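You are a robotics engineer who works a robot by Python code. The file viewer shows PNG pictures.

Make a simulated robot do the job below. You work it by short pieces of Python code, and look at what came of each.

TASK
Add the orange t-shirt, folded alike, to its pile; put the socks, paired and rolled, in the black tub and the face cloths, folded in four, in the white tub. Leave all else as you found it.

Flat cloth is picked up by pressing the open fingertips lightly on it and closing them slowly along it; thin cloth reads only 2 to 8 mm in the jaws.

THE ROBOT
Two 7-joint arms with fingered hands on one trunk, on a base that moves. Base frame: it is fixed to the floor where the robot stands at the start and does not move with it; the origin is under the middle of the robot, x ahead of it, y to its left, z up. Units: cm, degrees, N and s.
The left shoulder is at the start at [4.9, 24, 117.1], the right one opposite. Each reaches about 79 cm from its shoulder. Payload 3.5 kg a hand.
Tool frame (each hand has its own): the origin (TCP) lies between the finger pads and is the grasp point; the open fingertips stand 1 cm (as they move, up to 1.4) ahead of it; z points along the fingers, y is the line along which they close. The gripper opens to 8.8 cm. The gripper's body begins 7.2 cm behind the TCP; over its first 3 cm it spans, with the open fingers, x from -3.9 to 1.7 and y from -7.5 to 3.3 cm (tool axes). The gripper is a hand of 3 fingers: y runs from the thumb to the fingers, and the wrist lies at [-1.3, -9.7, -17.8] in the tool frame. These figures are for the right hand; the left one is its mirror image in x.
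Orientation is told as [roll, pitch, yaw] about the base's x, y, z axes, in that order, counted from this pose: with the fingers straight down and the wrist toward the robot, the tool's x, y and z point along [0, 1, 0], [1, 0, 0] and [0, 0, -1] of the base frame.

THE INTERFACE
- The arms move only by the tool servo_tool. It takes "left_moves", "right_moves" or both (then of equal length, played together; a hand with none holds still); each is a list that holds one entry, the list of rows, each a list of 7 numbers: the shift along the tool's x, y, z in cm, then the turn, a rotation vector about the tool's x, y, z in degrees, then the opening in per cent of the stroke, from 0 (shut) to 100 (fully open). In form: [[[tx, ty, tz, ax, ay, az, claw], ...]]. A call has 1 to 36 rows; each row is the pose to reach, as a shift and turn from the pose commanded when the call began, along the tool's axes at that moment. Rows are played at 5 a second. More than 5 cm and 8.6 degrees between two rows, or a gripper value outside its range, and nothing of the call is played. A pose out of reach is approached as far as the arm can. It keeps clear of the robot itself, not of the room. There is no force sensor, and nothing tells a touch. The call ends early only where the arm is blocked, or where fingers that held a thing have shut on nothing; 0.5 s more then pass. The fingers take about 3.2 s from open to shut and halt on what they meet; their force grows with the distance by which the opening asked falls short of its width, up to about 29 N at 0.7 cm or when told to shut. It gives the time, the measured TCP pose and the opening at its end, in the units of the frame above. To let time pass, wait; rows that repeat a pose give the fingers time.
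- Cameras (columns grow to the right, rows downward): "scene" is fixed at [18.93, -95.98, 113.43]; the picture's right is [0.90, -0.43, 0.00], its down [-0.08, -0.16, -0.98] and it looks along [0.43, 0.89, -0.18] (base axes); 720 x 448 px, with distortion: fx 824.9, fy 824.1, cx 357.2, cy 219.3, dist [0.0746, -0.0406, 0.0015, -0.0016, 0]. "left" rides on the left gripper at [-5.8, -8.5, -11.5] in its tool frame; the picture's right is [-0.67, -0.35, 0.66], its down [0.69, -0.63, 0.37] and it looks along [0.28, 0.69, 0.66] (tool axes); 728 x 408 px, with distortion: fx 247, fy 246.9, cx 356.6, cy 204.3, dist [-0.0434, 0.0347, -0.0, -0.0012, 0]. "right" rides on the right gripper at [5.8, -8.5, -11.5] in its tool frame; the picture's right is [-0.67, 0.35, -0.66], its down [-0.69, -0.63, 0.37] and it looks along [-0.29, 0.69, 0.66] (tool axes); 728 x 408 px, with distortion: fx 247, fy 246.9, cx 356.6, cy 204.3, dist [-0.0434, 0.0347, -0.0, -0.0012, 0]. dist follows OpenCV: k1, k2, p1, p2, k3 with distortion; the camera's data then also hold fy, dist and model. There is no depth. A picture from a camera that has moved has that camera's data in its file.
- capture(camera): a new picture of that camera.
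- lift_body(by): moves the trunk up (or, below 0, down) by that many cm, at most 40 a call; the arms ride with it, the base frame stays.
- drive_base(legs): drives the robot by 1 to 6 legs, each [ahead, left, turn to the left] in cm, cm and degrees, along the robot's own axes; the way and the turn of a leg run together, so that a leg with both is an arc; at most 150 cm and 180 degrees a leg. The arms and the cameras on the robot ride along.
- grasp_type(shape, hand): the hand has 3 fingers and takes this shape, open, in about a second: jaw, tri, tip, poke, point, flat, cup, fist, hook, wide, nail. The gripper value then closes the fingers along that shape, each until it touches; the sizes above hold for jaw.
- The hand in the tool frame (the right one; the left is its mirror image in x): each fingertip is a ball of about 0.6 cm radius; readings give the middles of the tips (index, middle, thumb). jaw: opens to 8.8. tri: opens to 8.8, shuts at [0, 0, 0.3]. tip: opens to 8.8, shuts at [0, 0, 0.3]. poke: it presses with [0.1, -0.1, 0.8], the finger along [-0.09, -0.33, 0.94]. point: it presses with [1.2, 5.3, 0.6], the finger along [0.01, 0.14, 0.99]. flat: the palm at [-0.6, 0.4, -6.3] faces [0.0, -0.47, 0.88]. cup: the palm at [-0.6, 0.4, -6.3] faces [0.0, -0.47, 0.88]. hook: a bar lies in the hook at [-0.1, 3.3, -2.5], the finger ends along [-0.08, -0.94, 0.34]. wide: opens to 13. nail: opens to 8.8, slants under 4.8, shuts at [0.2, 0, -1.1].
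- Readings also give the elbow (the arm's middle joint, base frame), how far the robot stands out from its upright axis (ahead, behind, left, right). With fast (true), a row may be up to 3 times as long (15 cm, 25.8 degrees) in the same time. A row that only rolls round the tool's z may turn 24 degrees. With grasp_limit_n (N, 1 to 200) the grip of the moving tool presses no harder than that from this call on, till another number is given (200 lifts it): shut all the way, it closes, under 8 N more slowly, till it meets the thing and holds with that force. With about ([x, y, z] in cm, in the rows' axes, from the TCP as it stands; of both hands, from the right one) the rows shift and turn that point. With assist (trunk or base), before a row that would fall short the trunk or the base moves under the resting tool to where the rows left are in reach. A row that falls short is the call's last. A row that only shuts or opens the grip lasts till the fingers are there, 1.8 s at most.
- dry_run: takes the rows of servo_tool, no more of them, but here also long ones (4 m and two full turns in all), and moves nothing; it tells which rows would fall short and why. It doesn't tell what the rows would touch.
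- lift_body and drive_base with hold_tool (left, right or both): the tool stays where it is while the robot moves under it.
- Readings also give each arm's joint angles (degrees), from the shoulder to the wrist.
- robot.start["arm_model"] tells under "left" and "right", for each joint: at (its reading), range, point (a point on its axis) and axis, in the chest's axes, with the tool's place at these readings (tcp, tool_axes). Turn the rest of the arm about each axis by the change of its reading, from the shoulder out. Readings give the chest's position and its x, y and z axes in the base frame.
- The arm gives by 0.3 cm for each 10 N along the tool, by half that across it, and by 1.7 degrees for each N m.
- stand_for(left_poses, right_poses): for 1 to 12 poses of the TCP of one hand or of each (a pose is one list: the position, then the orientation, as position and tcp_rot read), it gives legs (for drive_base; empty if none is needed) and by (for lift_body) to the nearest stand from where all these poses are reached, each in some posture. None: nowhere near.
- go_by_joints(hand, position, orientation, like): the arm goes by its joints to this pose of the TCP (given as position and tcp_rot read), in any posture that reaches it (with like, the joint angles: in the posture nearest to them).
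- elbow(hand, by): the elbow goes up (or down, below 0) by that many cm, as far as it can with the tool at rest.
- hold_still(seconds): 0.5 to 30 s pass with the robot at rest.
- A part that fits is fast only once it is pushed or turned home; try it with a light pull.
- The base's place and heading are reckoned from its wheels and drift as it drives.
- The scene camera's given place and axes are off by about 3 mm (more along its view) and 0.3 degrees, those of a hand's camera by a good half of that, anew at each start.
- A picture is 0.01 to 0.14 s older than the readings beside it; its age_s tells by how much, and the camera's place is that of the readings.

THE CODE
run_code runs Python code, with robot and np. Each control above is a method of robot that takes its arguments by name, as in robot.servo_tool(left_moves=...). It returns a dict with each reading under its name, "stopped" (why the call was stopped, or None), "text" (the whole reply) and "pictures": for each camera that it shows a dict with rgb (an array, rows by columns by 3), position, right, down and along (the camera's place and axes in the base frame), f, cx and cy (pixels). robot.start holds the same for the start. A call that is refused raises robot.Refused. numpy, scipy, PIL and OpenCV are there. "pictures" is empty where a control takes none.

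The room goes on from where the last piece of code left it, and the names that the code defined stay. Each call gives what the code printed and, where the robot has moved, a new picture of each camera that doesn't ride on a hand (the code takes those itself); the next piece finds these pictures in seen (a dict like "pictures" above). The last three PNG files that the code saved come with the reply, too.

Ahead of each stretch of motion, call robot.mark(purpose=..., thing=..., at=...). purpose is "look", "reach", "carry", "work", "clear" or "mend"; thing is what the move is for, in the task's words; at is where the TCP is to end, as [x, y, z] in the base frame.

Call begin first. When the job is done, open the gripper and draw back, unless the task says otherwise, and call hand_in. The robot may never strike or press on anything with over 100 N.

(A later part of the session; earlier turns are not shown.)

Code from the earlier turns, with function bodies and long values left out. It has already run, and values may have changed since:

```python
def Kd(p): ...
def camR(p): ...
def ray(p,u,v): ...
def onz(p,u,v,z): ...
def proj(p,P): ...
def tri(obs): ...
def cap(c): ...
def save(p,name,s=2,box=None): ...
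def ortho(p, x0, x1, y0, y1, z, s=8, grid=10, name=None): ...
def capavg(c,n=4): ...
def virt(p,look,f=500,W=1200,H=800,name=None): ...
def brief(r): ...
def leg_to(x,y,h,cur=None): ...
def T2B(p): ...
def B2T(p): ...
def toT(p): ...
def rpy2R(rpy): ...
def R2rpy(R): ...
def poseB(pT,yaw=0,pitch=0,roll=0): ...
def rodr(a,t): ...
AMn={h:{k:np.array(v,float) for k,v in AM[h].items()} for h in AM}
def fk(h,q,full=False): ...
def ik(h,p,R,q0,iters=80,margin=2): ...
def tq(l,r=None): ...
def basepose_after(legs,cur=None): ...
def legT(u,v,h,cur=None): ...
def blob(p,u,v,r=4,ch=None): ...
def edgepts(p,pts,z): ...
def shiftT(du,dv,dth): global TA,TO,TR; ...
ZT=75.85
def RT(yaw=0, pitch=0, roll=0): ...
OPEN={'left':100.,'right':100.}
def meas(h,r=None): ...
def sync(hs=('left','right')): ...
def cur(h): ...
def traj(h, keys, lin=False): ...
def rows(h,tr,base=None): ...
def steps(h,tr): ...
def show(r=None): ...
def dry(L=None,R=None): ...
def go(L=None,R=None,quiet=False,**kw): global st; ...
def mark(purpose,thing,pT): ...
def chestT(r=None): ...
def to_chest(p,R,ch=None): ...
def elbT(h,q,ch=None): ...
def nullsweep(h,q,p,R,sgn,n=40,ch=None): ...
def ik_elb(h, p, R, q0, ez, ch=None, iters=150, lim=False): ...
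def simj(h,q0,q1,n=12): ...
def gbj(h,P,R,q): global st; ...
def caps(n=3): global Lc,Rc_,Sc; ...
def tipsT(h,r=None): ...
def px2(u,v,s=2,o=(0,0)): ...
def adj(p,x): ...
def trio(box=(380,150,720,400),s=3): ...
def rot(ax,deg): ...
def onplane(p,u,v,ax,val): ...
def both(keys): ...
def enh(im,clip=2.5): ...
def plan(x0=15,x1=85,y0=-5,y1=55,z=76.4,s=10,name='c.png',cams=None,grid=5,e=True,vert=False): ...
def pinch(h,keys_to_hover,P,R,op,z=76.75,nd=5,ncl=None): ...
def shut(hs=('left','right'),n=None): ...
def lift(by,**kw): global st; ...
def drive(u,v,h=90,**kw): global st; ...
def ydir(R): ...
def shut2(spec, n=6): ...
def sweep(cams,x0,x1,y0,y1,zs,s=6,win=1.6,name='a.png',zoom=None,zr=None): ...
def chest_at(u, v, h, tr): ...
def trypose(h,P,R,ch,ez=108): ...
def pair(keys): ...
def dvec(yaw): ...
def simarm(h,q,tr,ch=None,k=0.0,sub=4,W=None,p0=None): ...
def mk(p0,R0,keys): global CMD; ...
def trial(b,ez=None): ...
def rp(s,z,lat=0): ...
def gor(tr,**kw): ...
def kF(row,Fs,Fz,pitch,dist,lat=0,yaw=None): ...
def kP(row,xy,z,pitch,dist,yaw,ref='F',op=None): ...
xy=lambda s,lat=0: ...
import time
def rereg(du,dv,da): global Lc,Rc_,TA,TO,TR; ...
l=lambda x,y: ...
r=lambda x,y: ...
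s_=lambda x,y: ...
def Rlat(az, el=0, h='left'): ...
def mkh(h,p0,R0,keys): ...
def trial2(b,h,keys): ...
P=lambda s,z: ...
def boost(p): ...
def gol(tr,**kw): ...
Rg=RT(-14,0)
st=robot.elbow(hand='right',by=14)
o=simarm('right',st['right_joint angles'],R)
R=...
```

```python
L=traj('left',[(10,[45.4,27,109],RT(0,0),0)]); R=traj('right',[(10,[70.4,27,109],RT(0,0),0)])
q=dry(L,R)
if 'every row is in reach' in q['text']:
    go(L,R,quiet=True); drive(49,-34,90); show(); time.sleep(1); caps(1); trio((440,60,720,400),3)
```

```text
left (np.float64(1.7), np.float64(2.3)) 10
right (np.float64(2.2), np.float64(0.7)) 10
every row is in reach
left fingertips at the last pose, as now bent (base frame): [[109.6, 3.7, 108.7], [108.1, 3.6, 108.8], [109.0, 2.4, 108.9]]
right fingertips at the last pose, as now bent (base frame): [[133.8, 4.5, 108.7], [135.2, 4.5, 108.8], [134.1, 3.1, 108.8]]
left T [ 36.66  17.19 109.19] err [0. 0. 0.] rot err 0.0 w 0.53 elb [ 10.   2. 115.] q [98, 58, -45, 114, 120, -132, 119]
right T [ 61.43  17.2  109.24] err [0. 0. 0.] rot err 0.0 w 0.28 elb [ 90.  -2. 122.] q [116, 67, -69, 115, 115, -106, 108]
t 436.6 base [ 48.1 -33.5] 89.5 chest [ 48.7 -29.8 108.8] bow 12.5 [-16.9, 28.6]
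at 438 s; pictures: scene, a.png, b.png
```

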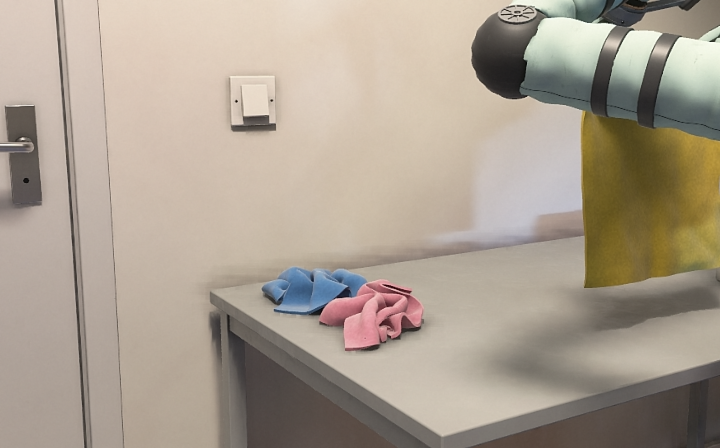

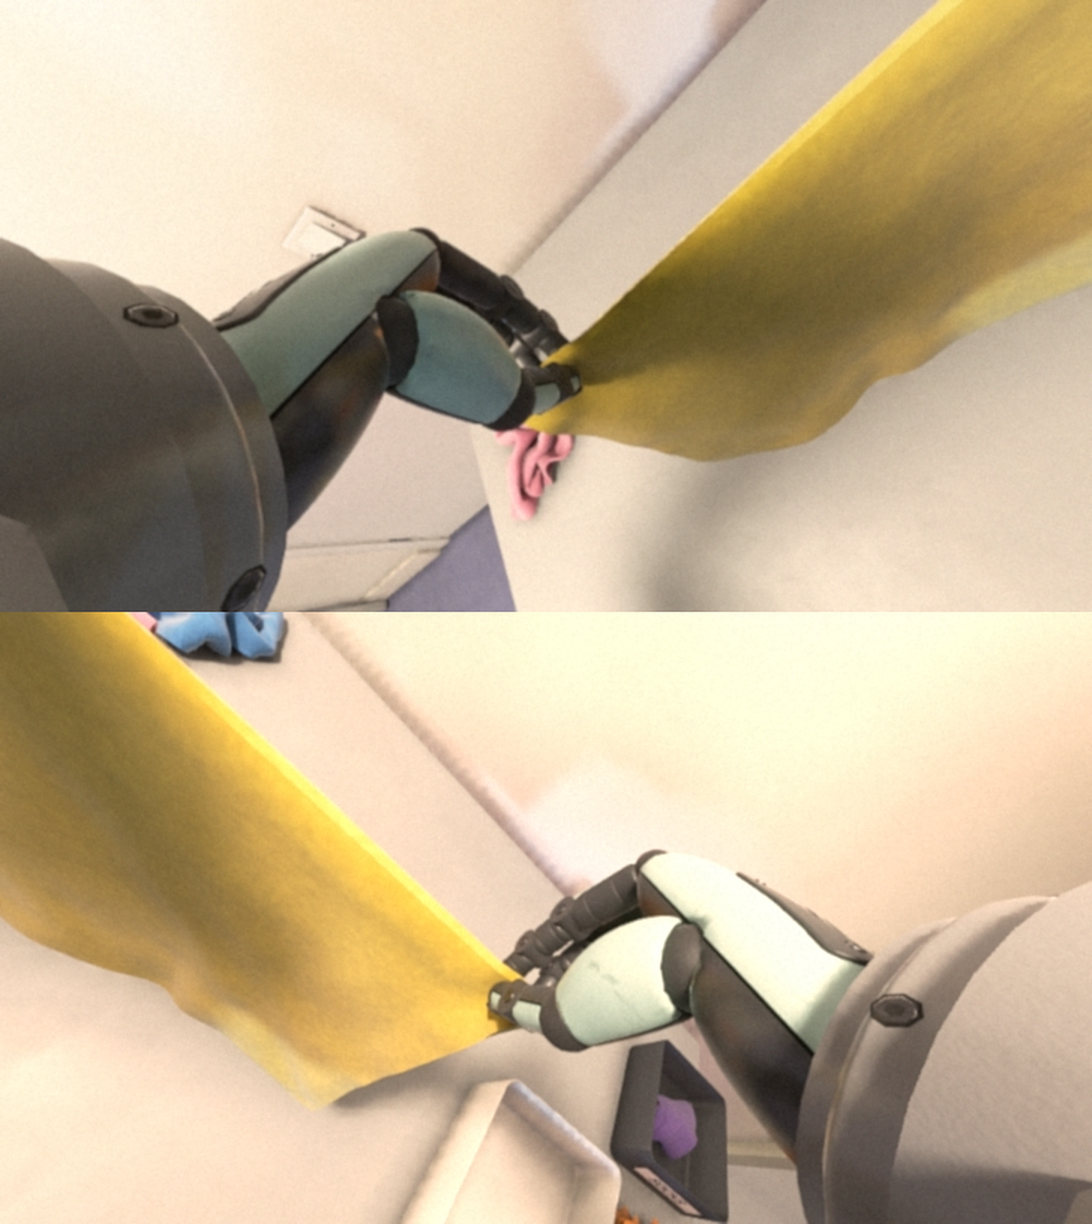

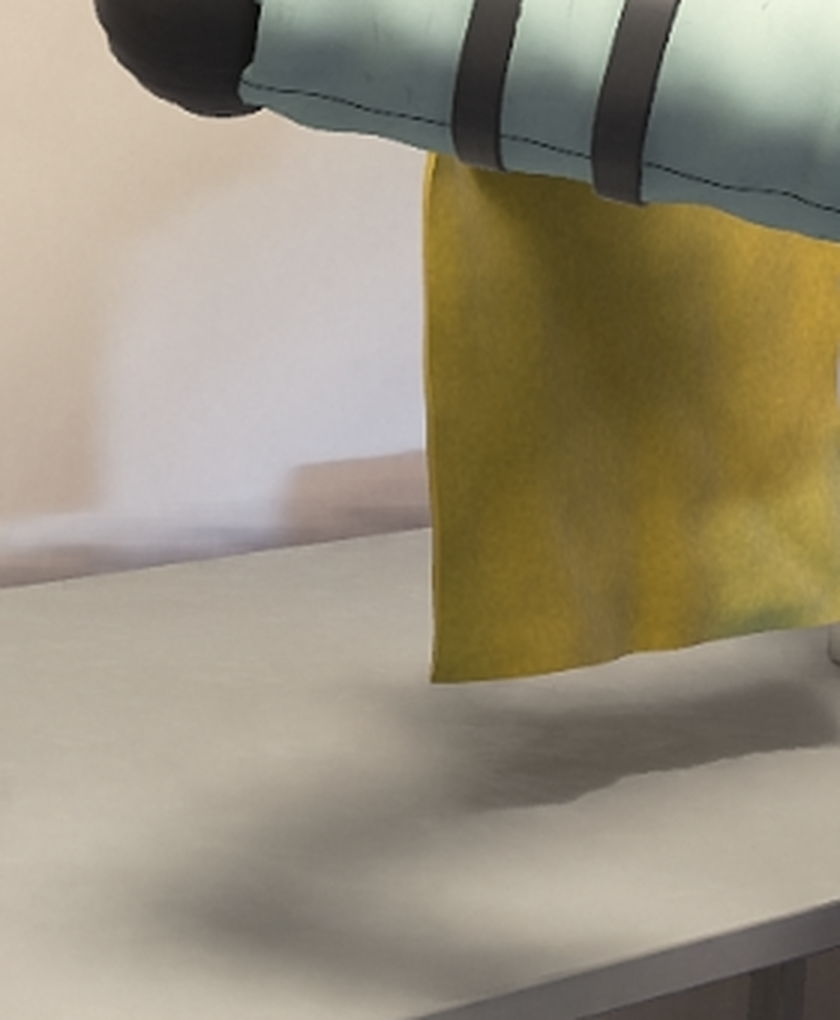

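```python
print(onplane(Sc,584,287,1,17.5))
UC=49.0; HW=12.45
L,R=both([(4,HW,18,103.5,0,0,0),(8,HW,24.5,97.5,0,0,0),(14,HW,33.5,89.5,0,0,0),(20,HW,27.5,86.5,20,0,0)])
for h,t in (('left',L),('right',R)): 
    o=simarm(h,st[h+'_joint angles'],t); print(o[13][0].round(0),o[13][2].round(2),o[-1][1].round(0))
q=dry(L,R)
if 'every row is in reach' in q['text']:
    go(L,R); caps(3); trio(); plan(28,70,8,40,ZT+0.4,18)
```

```text
[38.23735206 17.5        82.4447274 ]
[ 75.  36. -41.  80.  68. -98.  76.] 0.0 [11. -2. 94.]
[ 91.  46. -72.  80.  79. -78.  82.] 0.0 [ 89.   1. 105.]
left (np.float64(2.5), np.float64(3.3)) 20
right (np.float64(2.5), np.float64(3.3)) 20
every row is in reach
left fingertips at the last pose, as now bent (base frame): [[101.0, 4.2, 86.4], [99.5, 4.0, 86.4], [100.6, 2.9, 86.1]]
right fingertips at the last pose, as now bent (base frame): [[124.7, 5.1, 86.2], [126.2, 4.5, 86.3], [124.9, 3.7, 85.9]]
left T [36.93 27.62 86.56] err [0.38 0.12 0.06] rot err 0.4 w 0.53 elb [11. -2. 94.] q [58, 42, -45, 109, 41, -94, 93]
right T [61.46 27.7  86.49] err [ 0.01  0.2  -0.01] rot err 0.4 w 0.25 elb [ 89.   1. 105.] q [80, 54, -74, 110, 45, -84, 112]
t 445.3 base [ 48.1 -33.5] 89.5 chest [ 48.9 -29.7 108.8] bow 12.5 [-16.9, 28.6]
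at 446 s; pictures: scene, a.png, b.png, c.png
```

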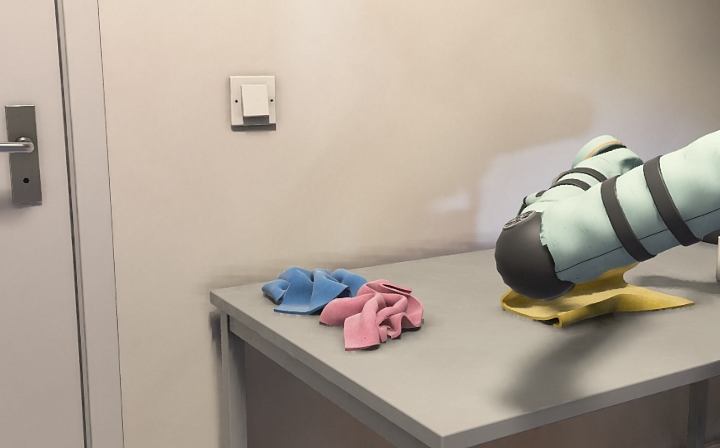

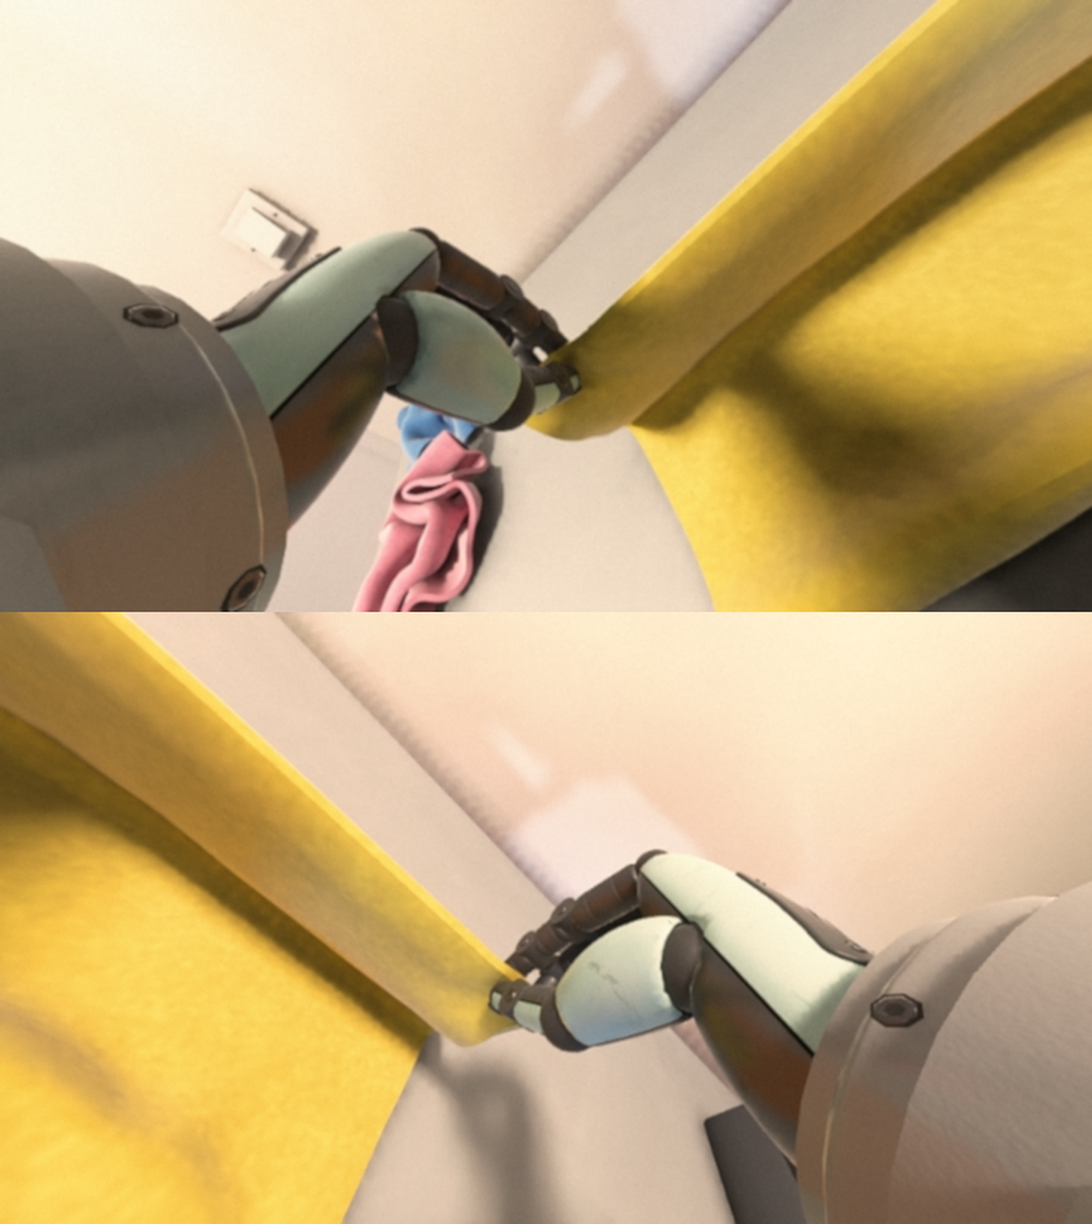

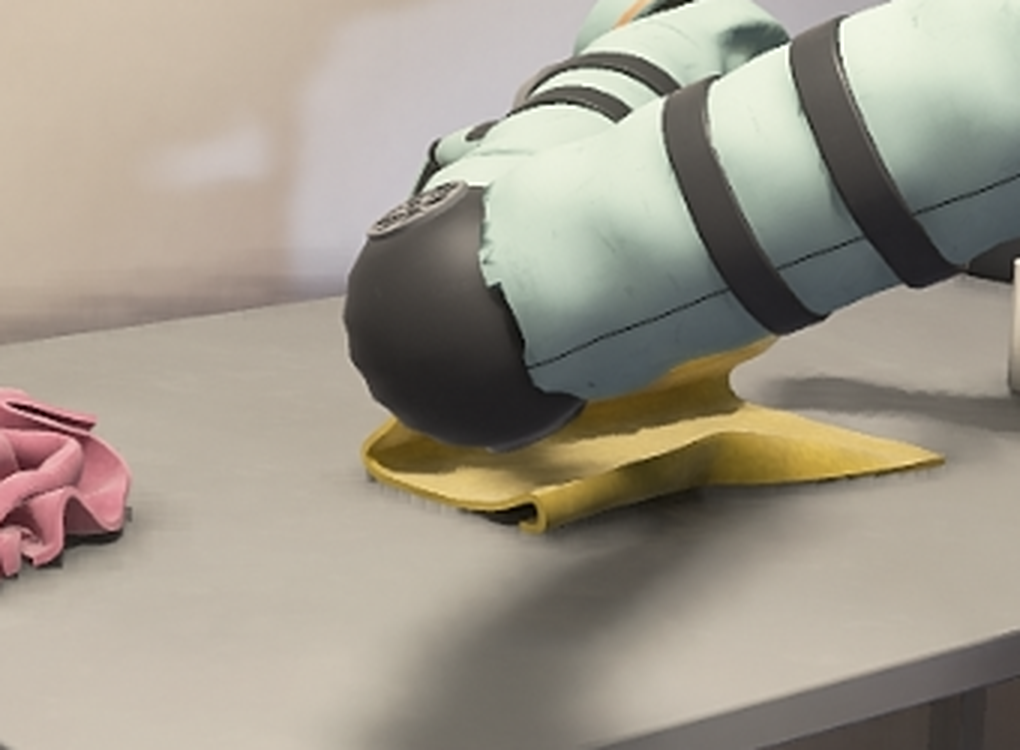

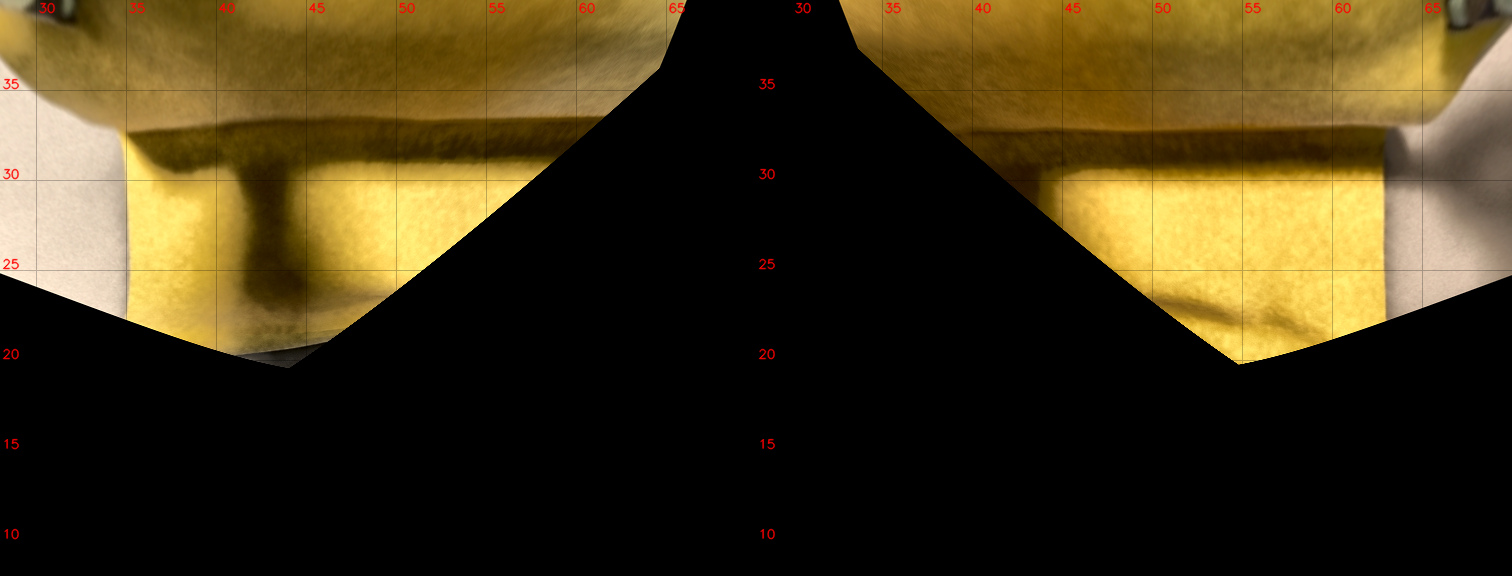

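```python
mark('mend','face cloths',[61.4,33.5,89.5])
L,R=both([(6,HW,22,98,8,0,0),(13,HW,9,104.5,0,0,0)])
q=dry(L,R)
if 'every row is in reach' in q['text']:
    go(L,R,quiet=True); caps(1); save(Sc,'c.png',3,(440,60,720,400))
    L,R=both([(3,HW,11.5,102.6,0,0,0),(7,HW,18.5,100.2,0,0,0),(11,HW,26,96,0,0,0),(16,HW,34.5,89,0,0,0)])
    go(L,R); caps(3); trio()
```

```text
left (np.float64(2.4), np.float64(2.0)) 13
right (np.float64(2.4), np.float64(2.0)) 13
every row is in reach
left fingertips at the last pose, as now bent (base frame): [[101.6, -14.3, 104.1], [100.1, -14.5, 104.2], [101.3, -15.6, 104.3]]
right fingertips at the last pose, as now bent (base frame): [[125.3, -13.5, 103.9], [126.9, -13.9, 104.2], [125.6, -14.9, 104.1]]
left T [36.98 34.62 88.98] err [ 0.43  0.12 -0.02] rot err 0.2 w 0.53 elb [18.  4. 98.] q [73, 32, -35, 77, 65, -100, 73]
right T [61.49 34.66 88.98] err [ 0.04  0.16 -0.02] rot err 0.4 w 0.25 elb [ 83.   4. 107.] q [89, 45, -68, 78, 78, -80, 80]
t 452.7 base [ 48.1 -33.5] 89.5 chest [ 48.9 -29.5 108.8] bow 12.7 [-16.9, 28.6]
at 453 s; pictures: scene, c.png, a.png, b.png
```

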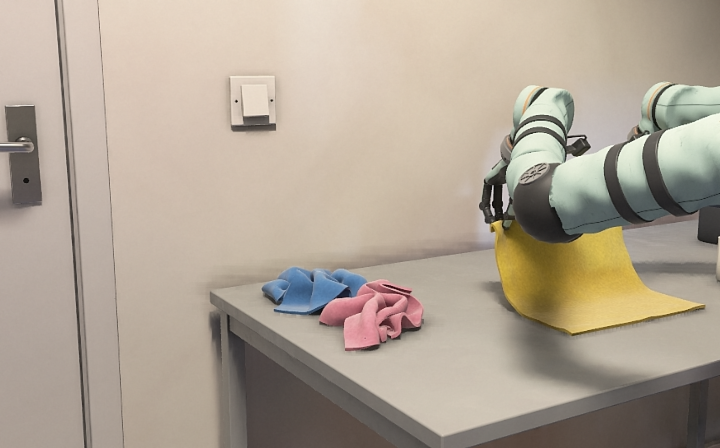

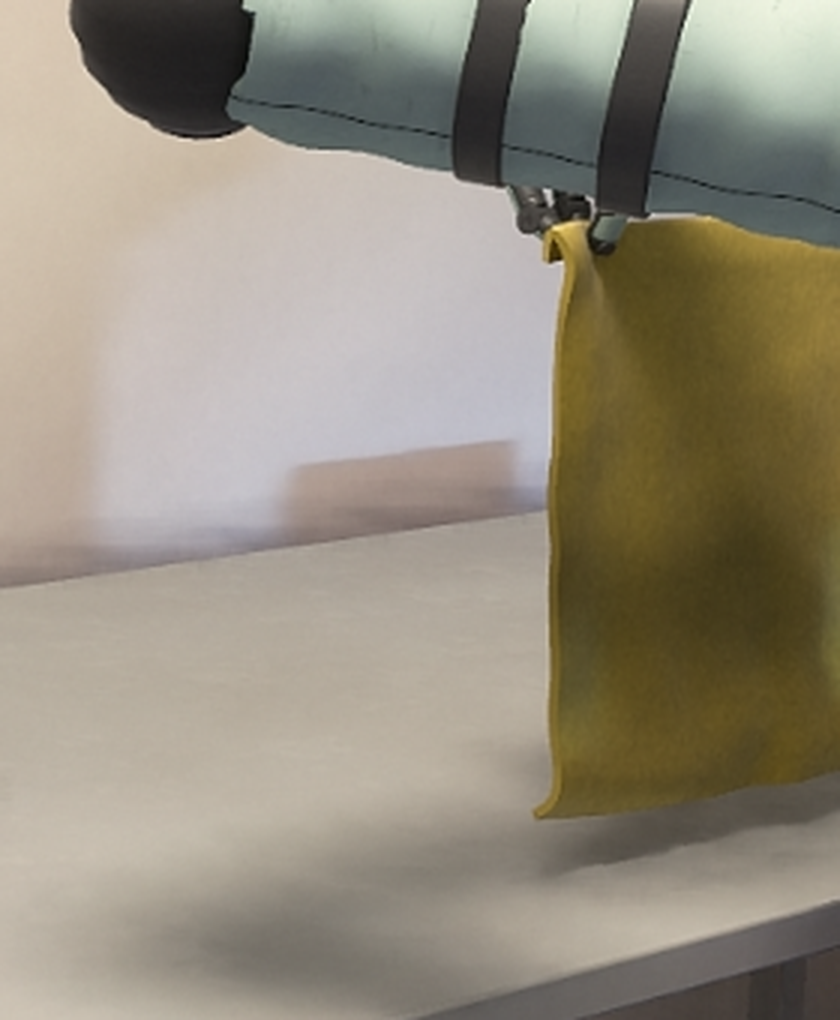

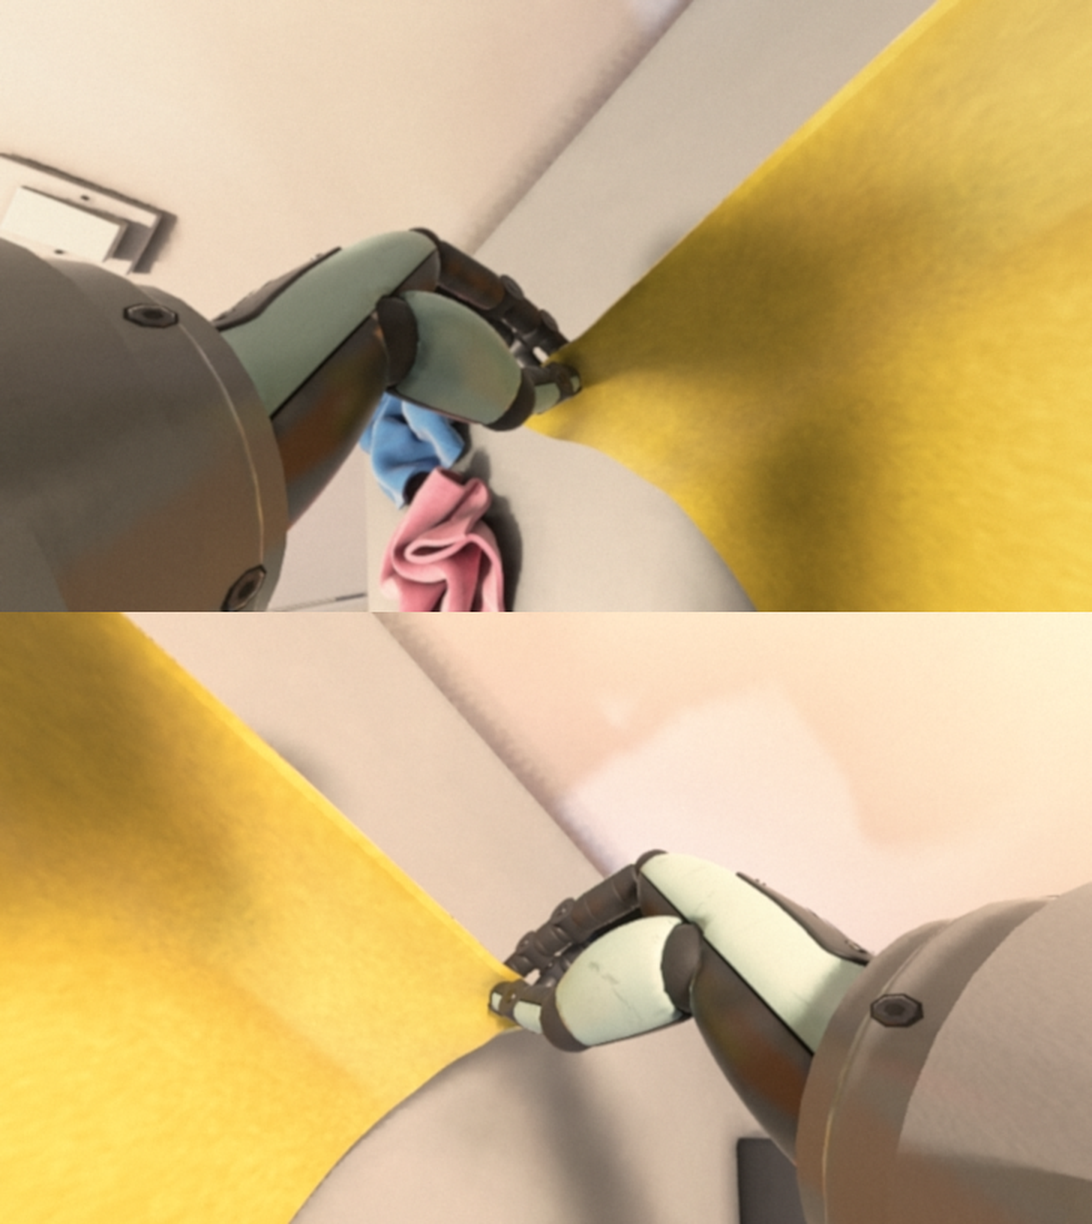

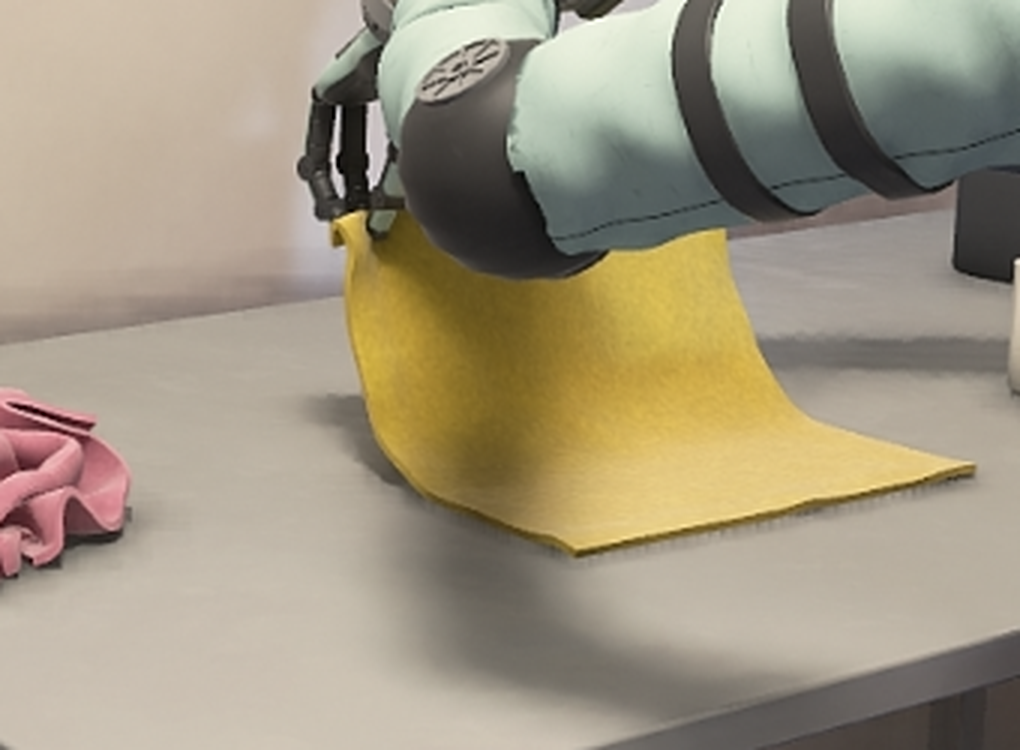

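```python
cl=onz(Sc,572.7,333.7,ZT+0.3); cr=onz(Sc,704.7,305.7,ZT+0.3); print(cl,cr,np.linalg.norm(cl-cr))
print(proj(Sc,tipsT('left'))*3-[380*3,150*3])
mark('work','face cloths',[61.4,17,78.7])
v0=(cl[1]+cr[1])/2
L,R=both([(4,HW,v0+14,87.6,12,0,0),(8,HW,v0+8.5,84.6,26,0,0),(11,HW,v0+5,81.2,32,0,0)])
for h,t in (('left',L),('right',R)): 
    o=simarm(h,st[h+'_joint angles'],t); print(o[-1][0].round(0),o[-1][2].round(2),o[-1][1].round(0),o[-1][3].round(0))
q=dry(L,R)
```

```text
[35.55672448 16.65786302 76.15      ] [63.98938391 16.43049628 76.15      ] 28.433568507999507
[[357.62100835 223.24264451]
 [337.92758416 223.69505449]
 [367.68109127 223.97690297]]
[ 40.  40. -48. 119.   9. -89.  97.] 0.0 [10. -9. 88.] [35.  4. 91.]
[ 64.  52. -77. 120.  19. -96. 126.] 0.0 [90. -2. 97.] [63.  4. 91.]
left (np.float64(1.7), np.float64(3.5)) 11
right (np.float64(1.7), np.float64(3.5)) 11
every row is in reach
left fingertips at the last pose, as now bent (base frame): [[101.2, -1.8, 81.3], [99.7, -2.0, 81.2], [100.8, -3.0, 80.7]]
right fingertips at the last pose, as now bent (base frame): [[124.9, -0.9, 81.1], [126.4, -1.4, 81.1], [125.1, -2.2, 80.5]]
at 453 s; pictures: scene
```

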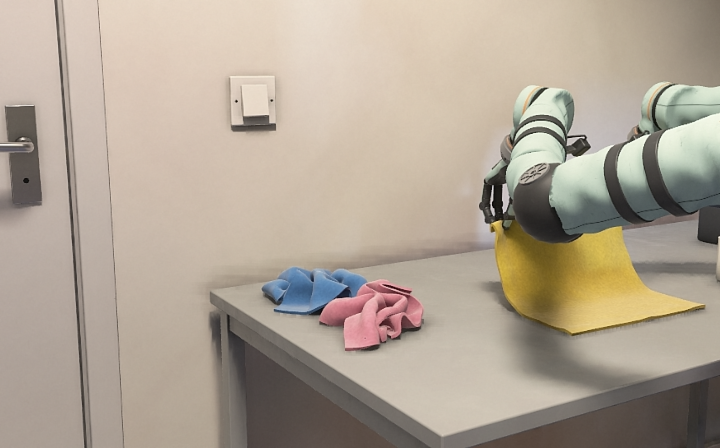

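```python
go(L,R); caps(3); trio(); plan(28,70,8,40,ZT+0.4,18)
```

```text
left T [36.87 21.65 81.23] err [0.32 0.1  0.03] rot err 0.2 w 0.53 elb [10. -9. 88.] q [40, 40, -48, 119, 9, -89, 97]
right T [61.44 21.58 81.12] err [-0.01  0.04 -0.08] rot err 0.3 w 0.22 elb [90. -3. 97.] q [63, 52, -75, 120, 19, -95, 125]
t 455.4 base [ 48.1 -33.5] 89.5 chest [ 48.9 -29.7 108.8] bow 12.5 [-16.9, 28.6]
at 455 s; pictures: scene, a.png, b.png, c.png
```

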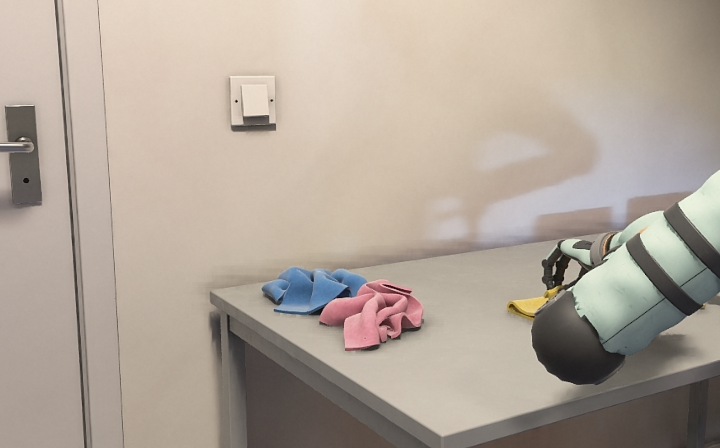

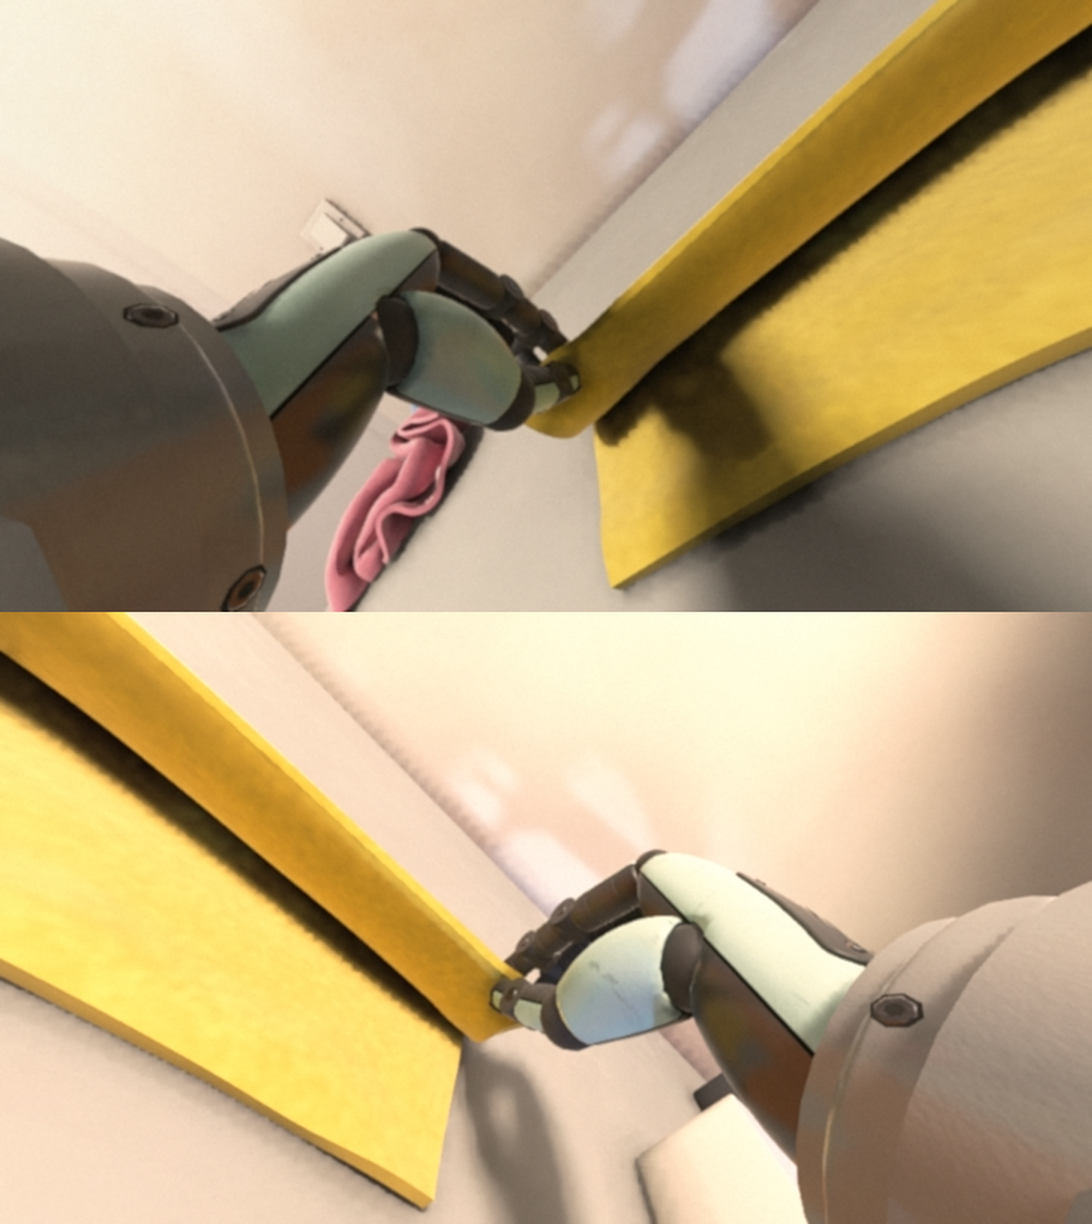

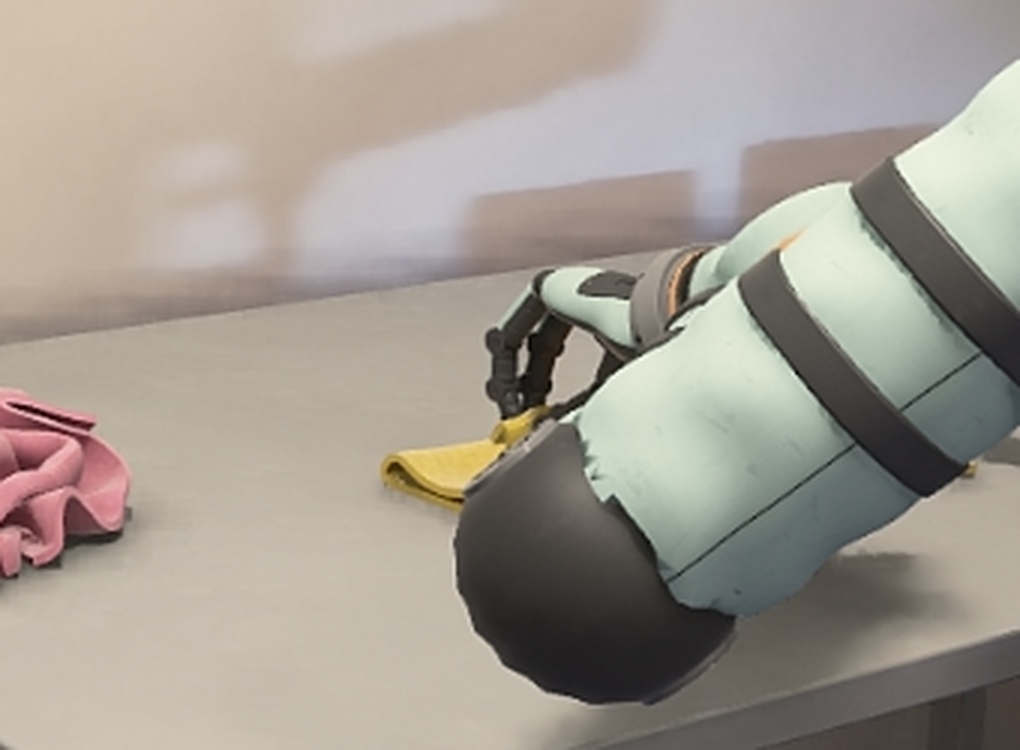

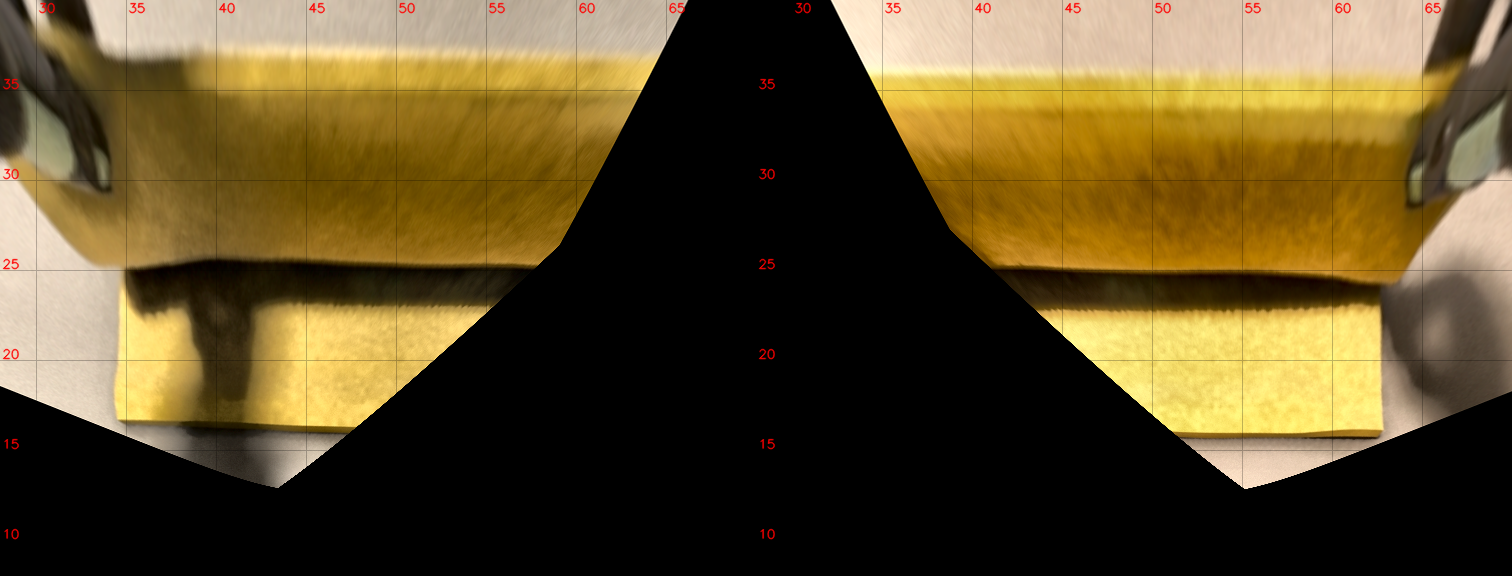

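```python
show()
caps(1) if False else None
print(st.keys() if isinstance(st,dict) else type(st))
print(OPEN, UC, HW)
```

```text
left T [36.87 21.65 81.23] err [0.32 0.1  0.03] rot err 0.2 w 0.53 elb [10. -9. 88.] q [40, 40, -48, 119, 9, -89, 97]
right T [61.44 21.58 81.12] err [-0.01  0.04 -0.08] rot err 0.3 w 0.22 elb [90. -3. 97.] q [63, 52, -75, 120, 19, -95, 125]
t 455.4 base [ 48.1 -33.5] 89.5 chest [ 48.9 -29.7 108.8] bow 12.5 [-16.9, 28.6]
dict_keys(['stopped', 'text', 'time', 'left_position', 'left_tcp_rot', 'left_grip_width', 'left_shape', 'left_fingertips', 'left_joint angles', 'left_elbow', 'right_position', 'right_tcp_rot', 'right_grip_width', 'right_shape', 'right_fingertips', 'right_joint angles', 'right_elbow', "left joints allow a turn about the tool's z of", "right joints allow a turn about the tool's z of", 'trunk travel left (down, up)', 'robot x, y, heading', 'stands out', 'chest position', 'chest axes', 'pictures'])
{'left': np.float64(0.0), 'right': np.float64(0.0)} 49.0 12.45
at 455 s; pictures: none, as the robot has not moved
```

```python
caps()
trio()
```

```text
at 455 s; pictures: a.png, b.png
```

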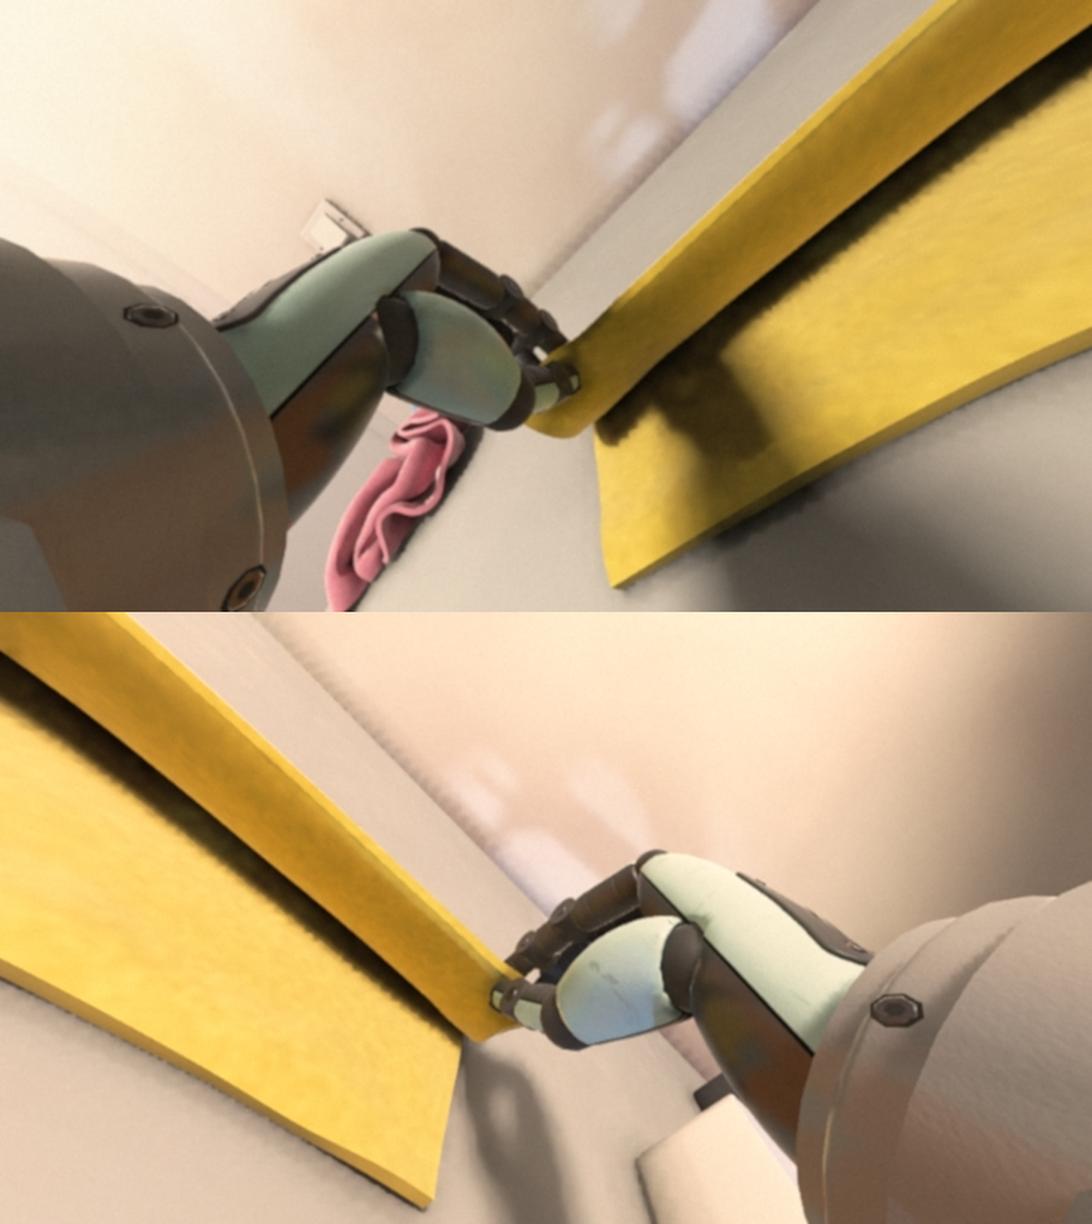

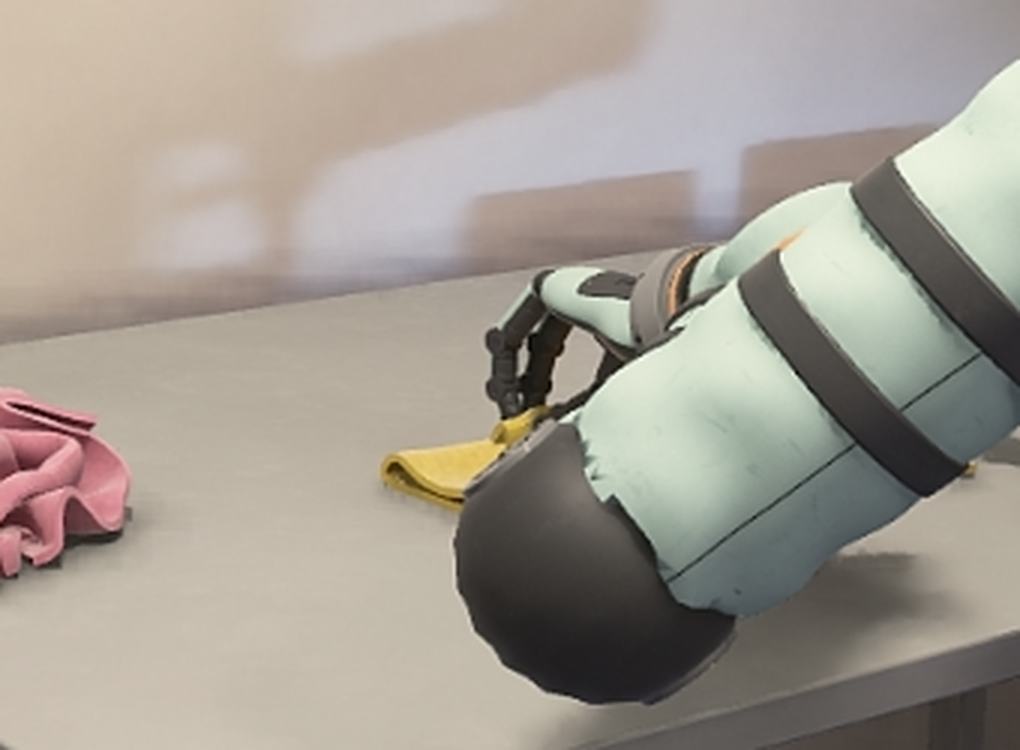

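```python
L=traj('left',[(5,[36.5,18.8,78.6],rot('u',28)@RT(0),0)])
R=traj('right',[(5,[61.0,17.8,78.6],rot('u',28)@RT(0),0)])
print(cur('left')[1].round(2), (rot('u',32)@RT(0)).round(2), RT(0,32).round(2))
for h,t in (('left',L),('right',R)):
    o=simarm(h,st[h+'_joint angles'],t)
    for x in o: print(h,x[0].round(0),x[1].round(0),round(x[2],2),x[3].round(0))
q=dry(L,R)
print(AMn['left']['range'], AMn['right']['range'])
```

```text
[[-1.    0.    0.  ]
 [ 0.    0.85  0.53]
 [ 0.    0.53 -0.85]] [[-1.    0.    0.  ]
 [ 0.    0.85  0.53]
 [ 0.    0.53 -0.85]] [[-1.    0.    0.  ]
 [ 0.    0.85  0.53]
 [ 0.    0.53 -0.85]]
left [ 40.  40. -49. 119.  10. -89.  97.] [10. -9. 87.] 0.0 [35.  3. 91.]
left [ 39.  40. -49. 120.  10. -89.  97.] [10. -9. 87.] 0.0 [35.  3. 91.]
left [ 38.  40. -49. 120.  10. -89.  98.] [ 10. -10.  87.] 0.0 [35.  3. 90.]
left [ 37.  40. -49. 121.  10. -90.  98.] [  9. -10.  87.] 0.0 [35.  2. 90.]
left [ 37.  40. -49. 121.  10. -90.  98.] [  9. -10.  87.] 0.0 [35.  2. 90.]
right [ 62.  51. -76. 120.  19. -96. 125.] [90. -3. 97.] 0.0 [63.  3. 91.]
right [ 61.  51. -76. 121.  19. -97. 125.] [90. -3. 96.] 0.0 [63.  3. 91.]
right [ 61.  51. -76. 121.  20. -98. 126.] [90. -3. 96.] 0.0 [62.  2. 90.]
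right [ 60.  50. -76. 122.  20. -99. 126.] [90. -3. 96.] 0.0 [62.  1. 90.]
right [  59.   50.  -76.  123.   20. -100.  126.] [90. -3. 95.] 0.0 [62.  1. 90.]
left (np.float64(0.8), np.float64(0.8)) 5
right (np.float64(0.9), np.float64(0.8)) 5
every row is in reach
left fingertips at the last pose, as now bent (base frame): [[101.2, -4.5, 78.6], [99.7, -4.7, 78.6], [100.9, -5.7, 78.2]]
right fingertips at the last pose, as now bent (base frame): [[124.6, -4.7, 78.5], [126.1, -5.1, 78.5], [124.8, -5.9, 78.0]]
[[ -66.  170.]
 [ -23.  147.]
 [-147.  147.]
 [   2.  144.]
 [-164.  164.]
 [-164.  164.]
 [-172.  172.]] [[ -66.  170.]
 [ -23.  147.]
 [-147.  147.]
 [   2.  144.]
 [-164.  164.]
 [-164.  164.]
 [-172.  172.]]
at 455 s; pictures: scene
```

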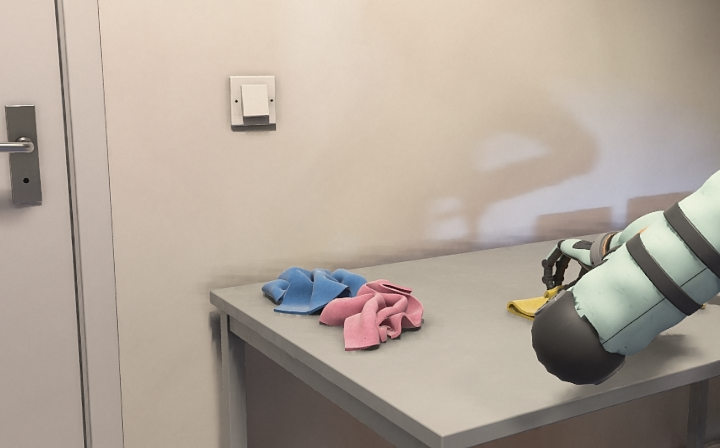

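```python
mark('work','face cloths',[61.0,17.8,78.6])
go(L,R)
caps(); trio()
```

```text
left T [36.75 18.94 78.6 ] err [0.25 0.14 0.  ] rot err 0.3 w 0.53 elb [ 10. -10.  86.] q [37, 39, -49, 121, 10, -90, 97]
right T [61.1  17.95 78.55] err [ 0.1   0.15 -0.05] rot err 0.3 w 0.2 elb [90. -4. 96.] q [59, 50, -76, 123, 21, -100, 126]
t 456.8 base [ 48.1 -33.5] 89.5 chest [ 48.9 -29.8 108.8] bow 12.5 [-16.9, 28.6]
at 457 s; pictures: scene, a.png, b.png
```

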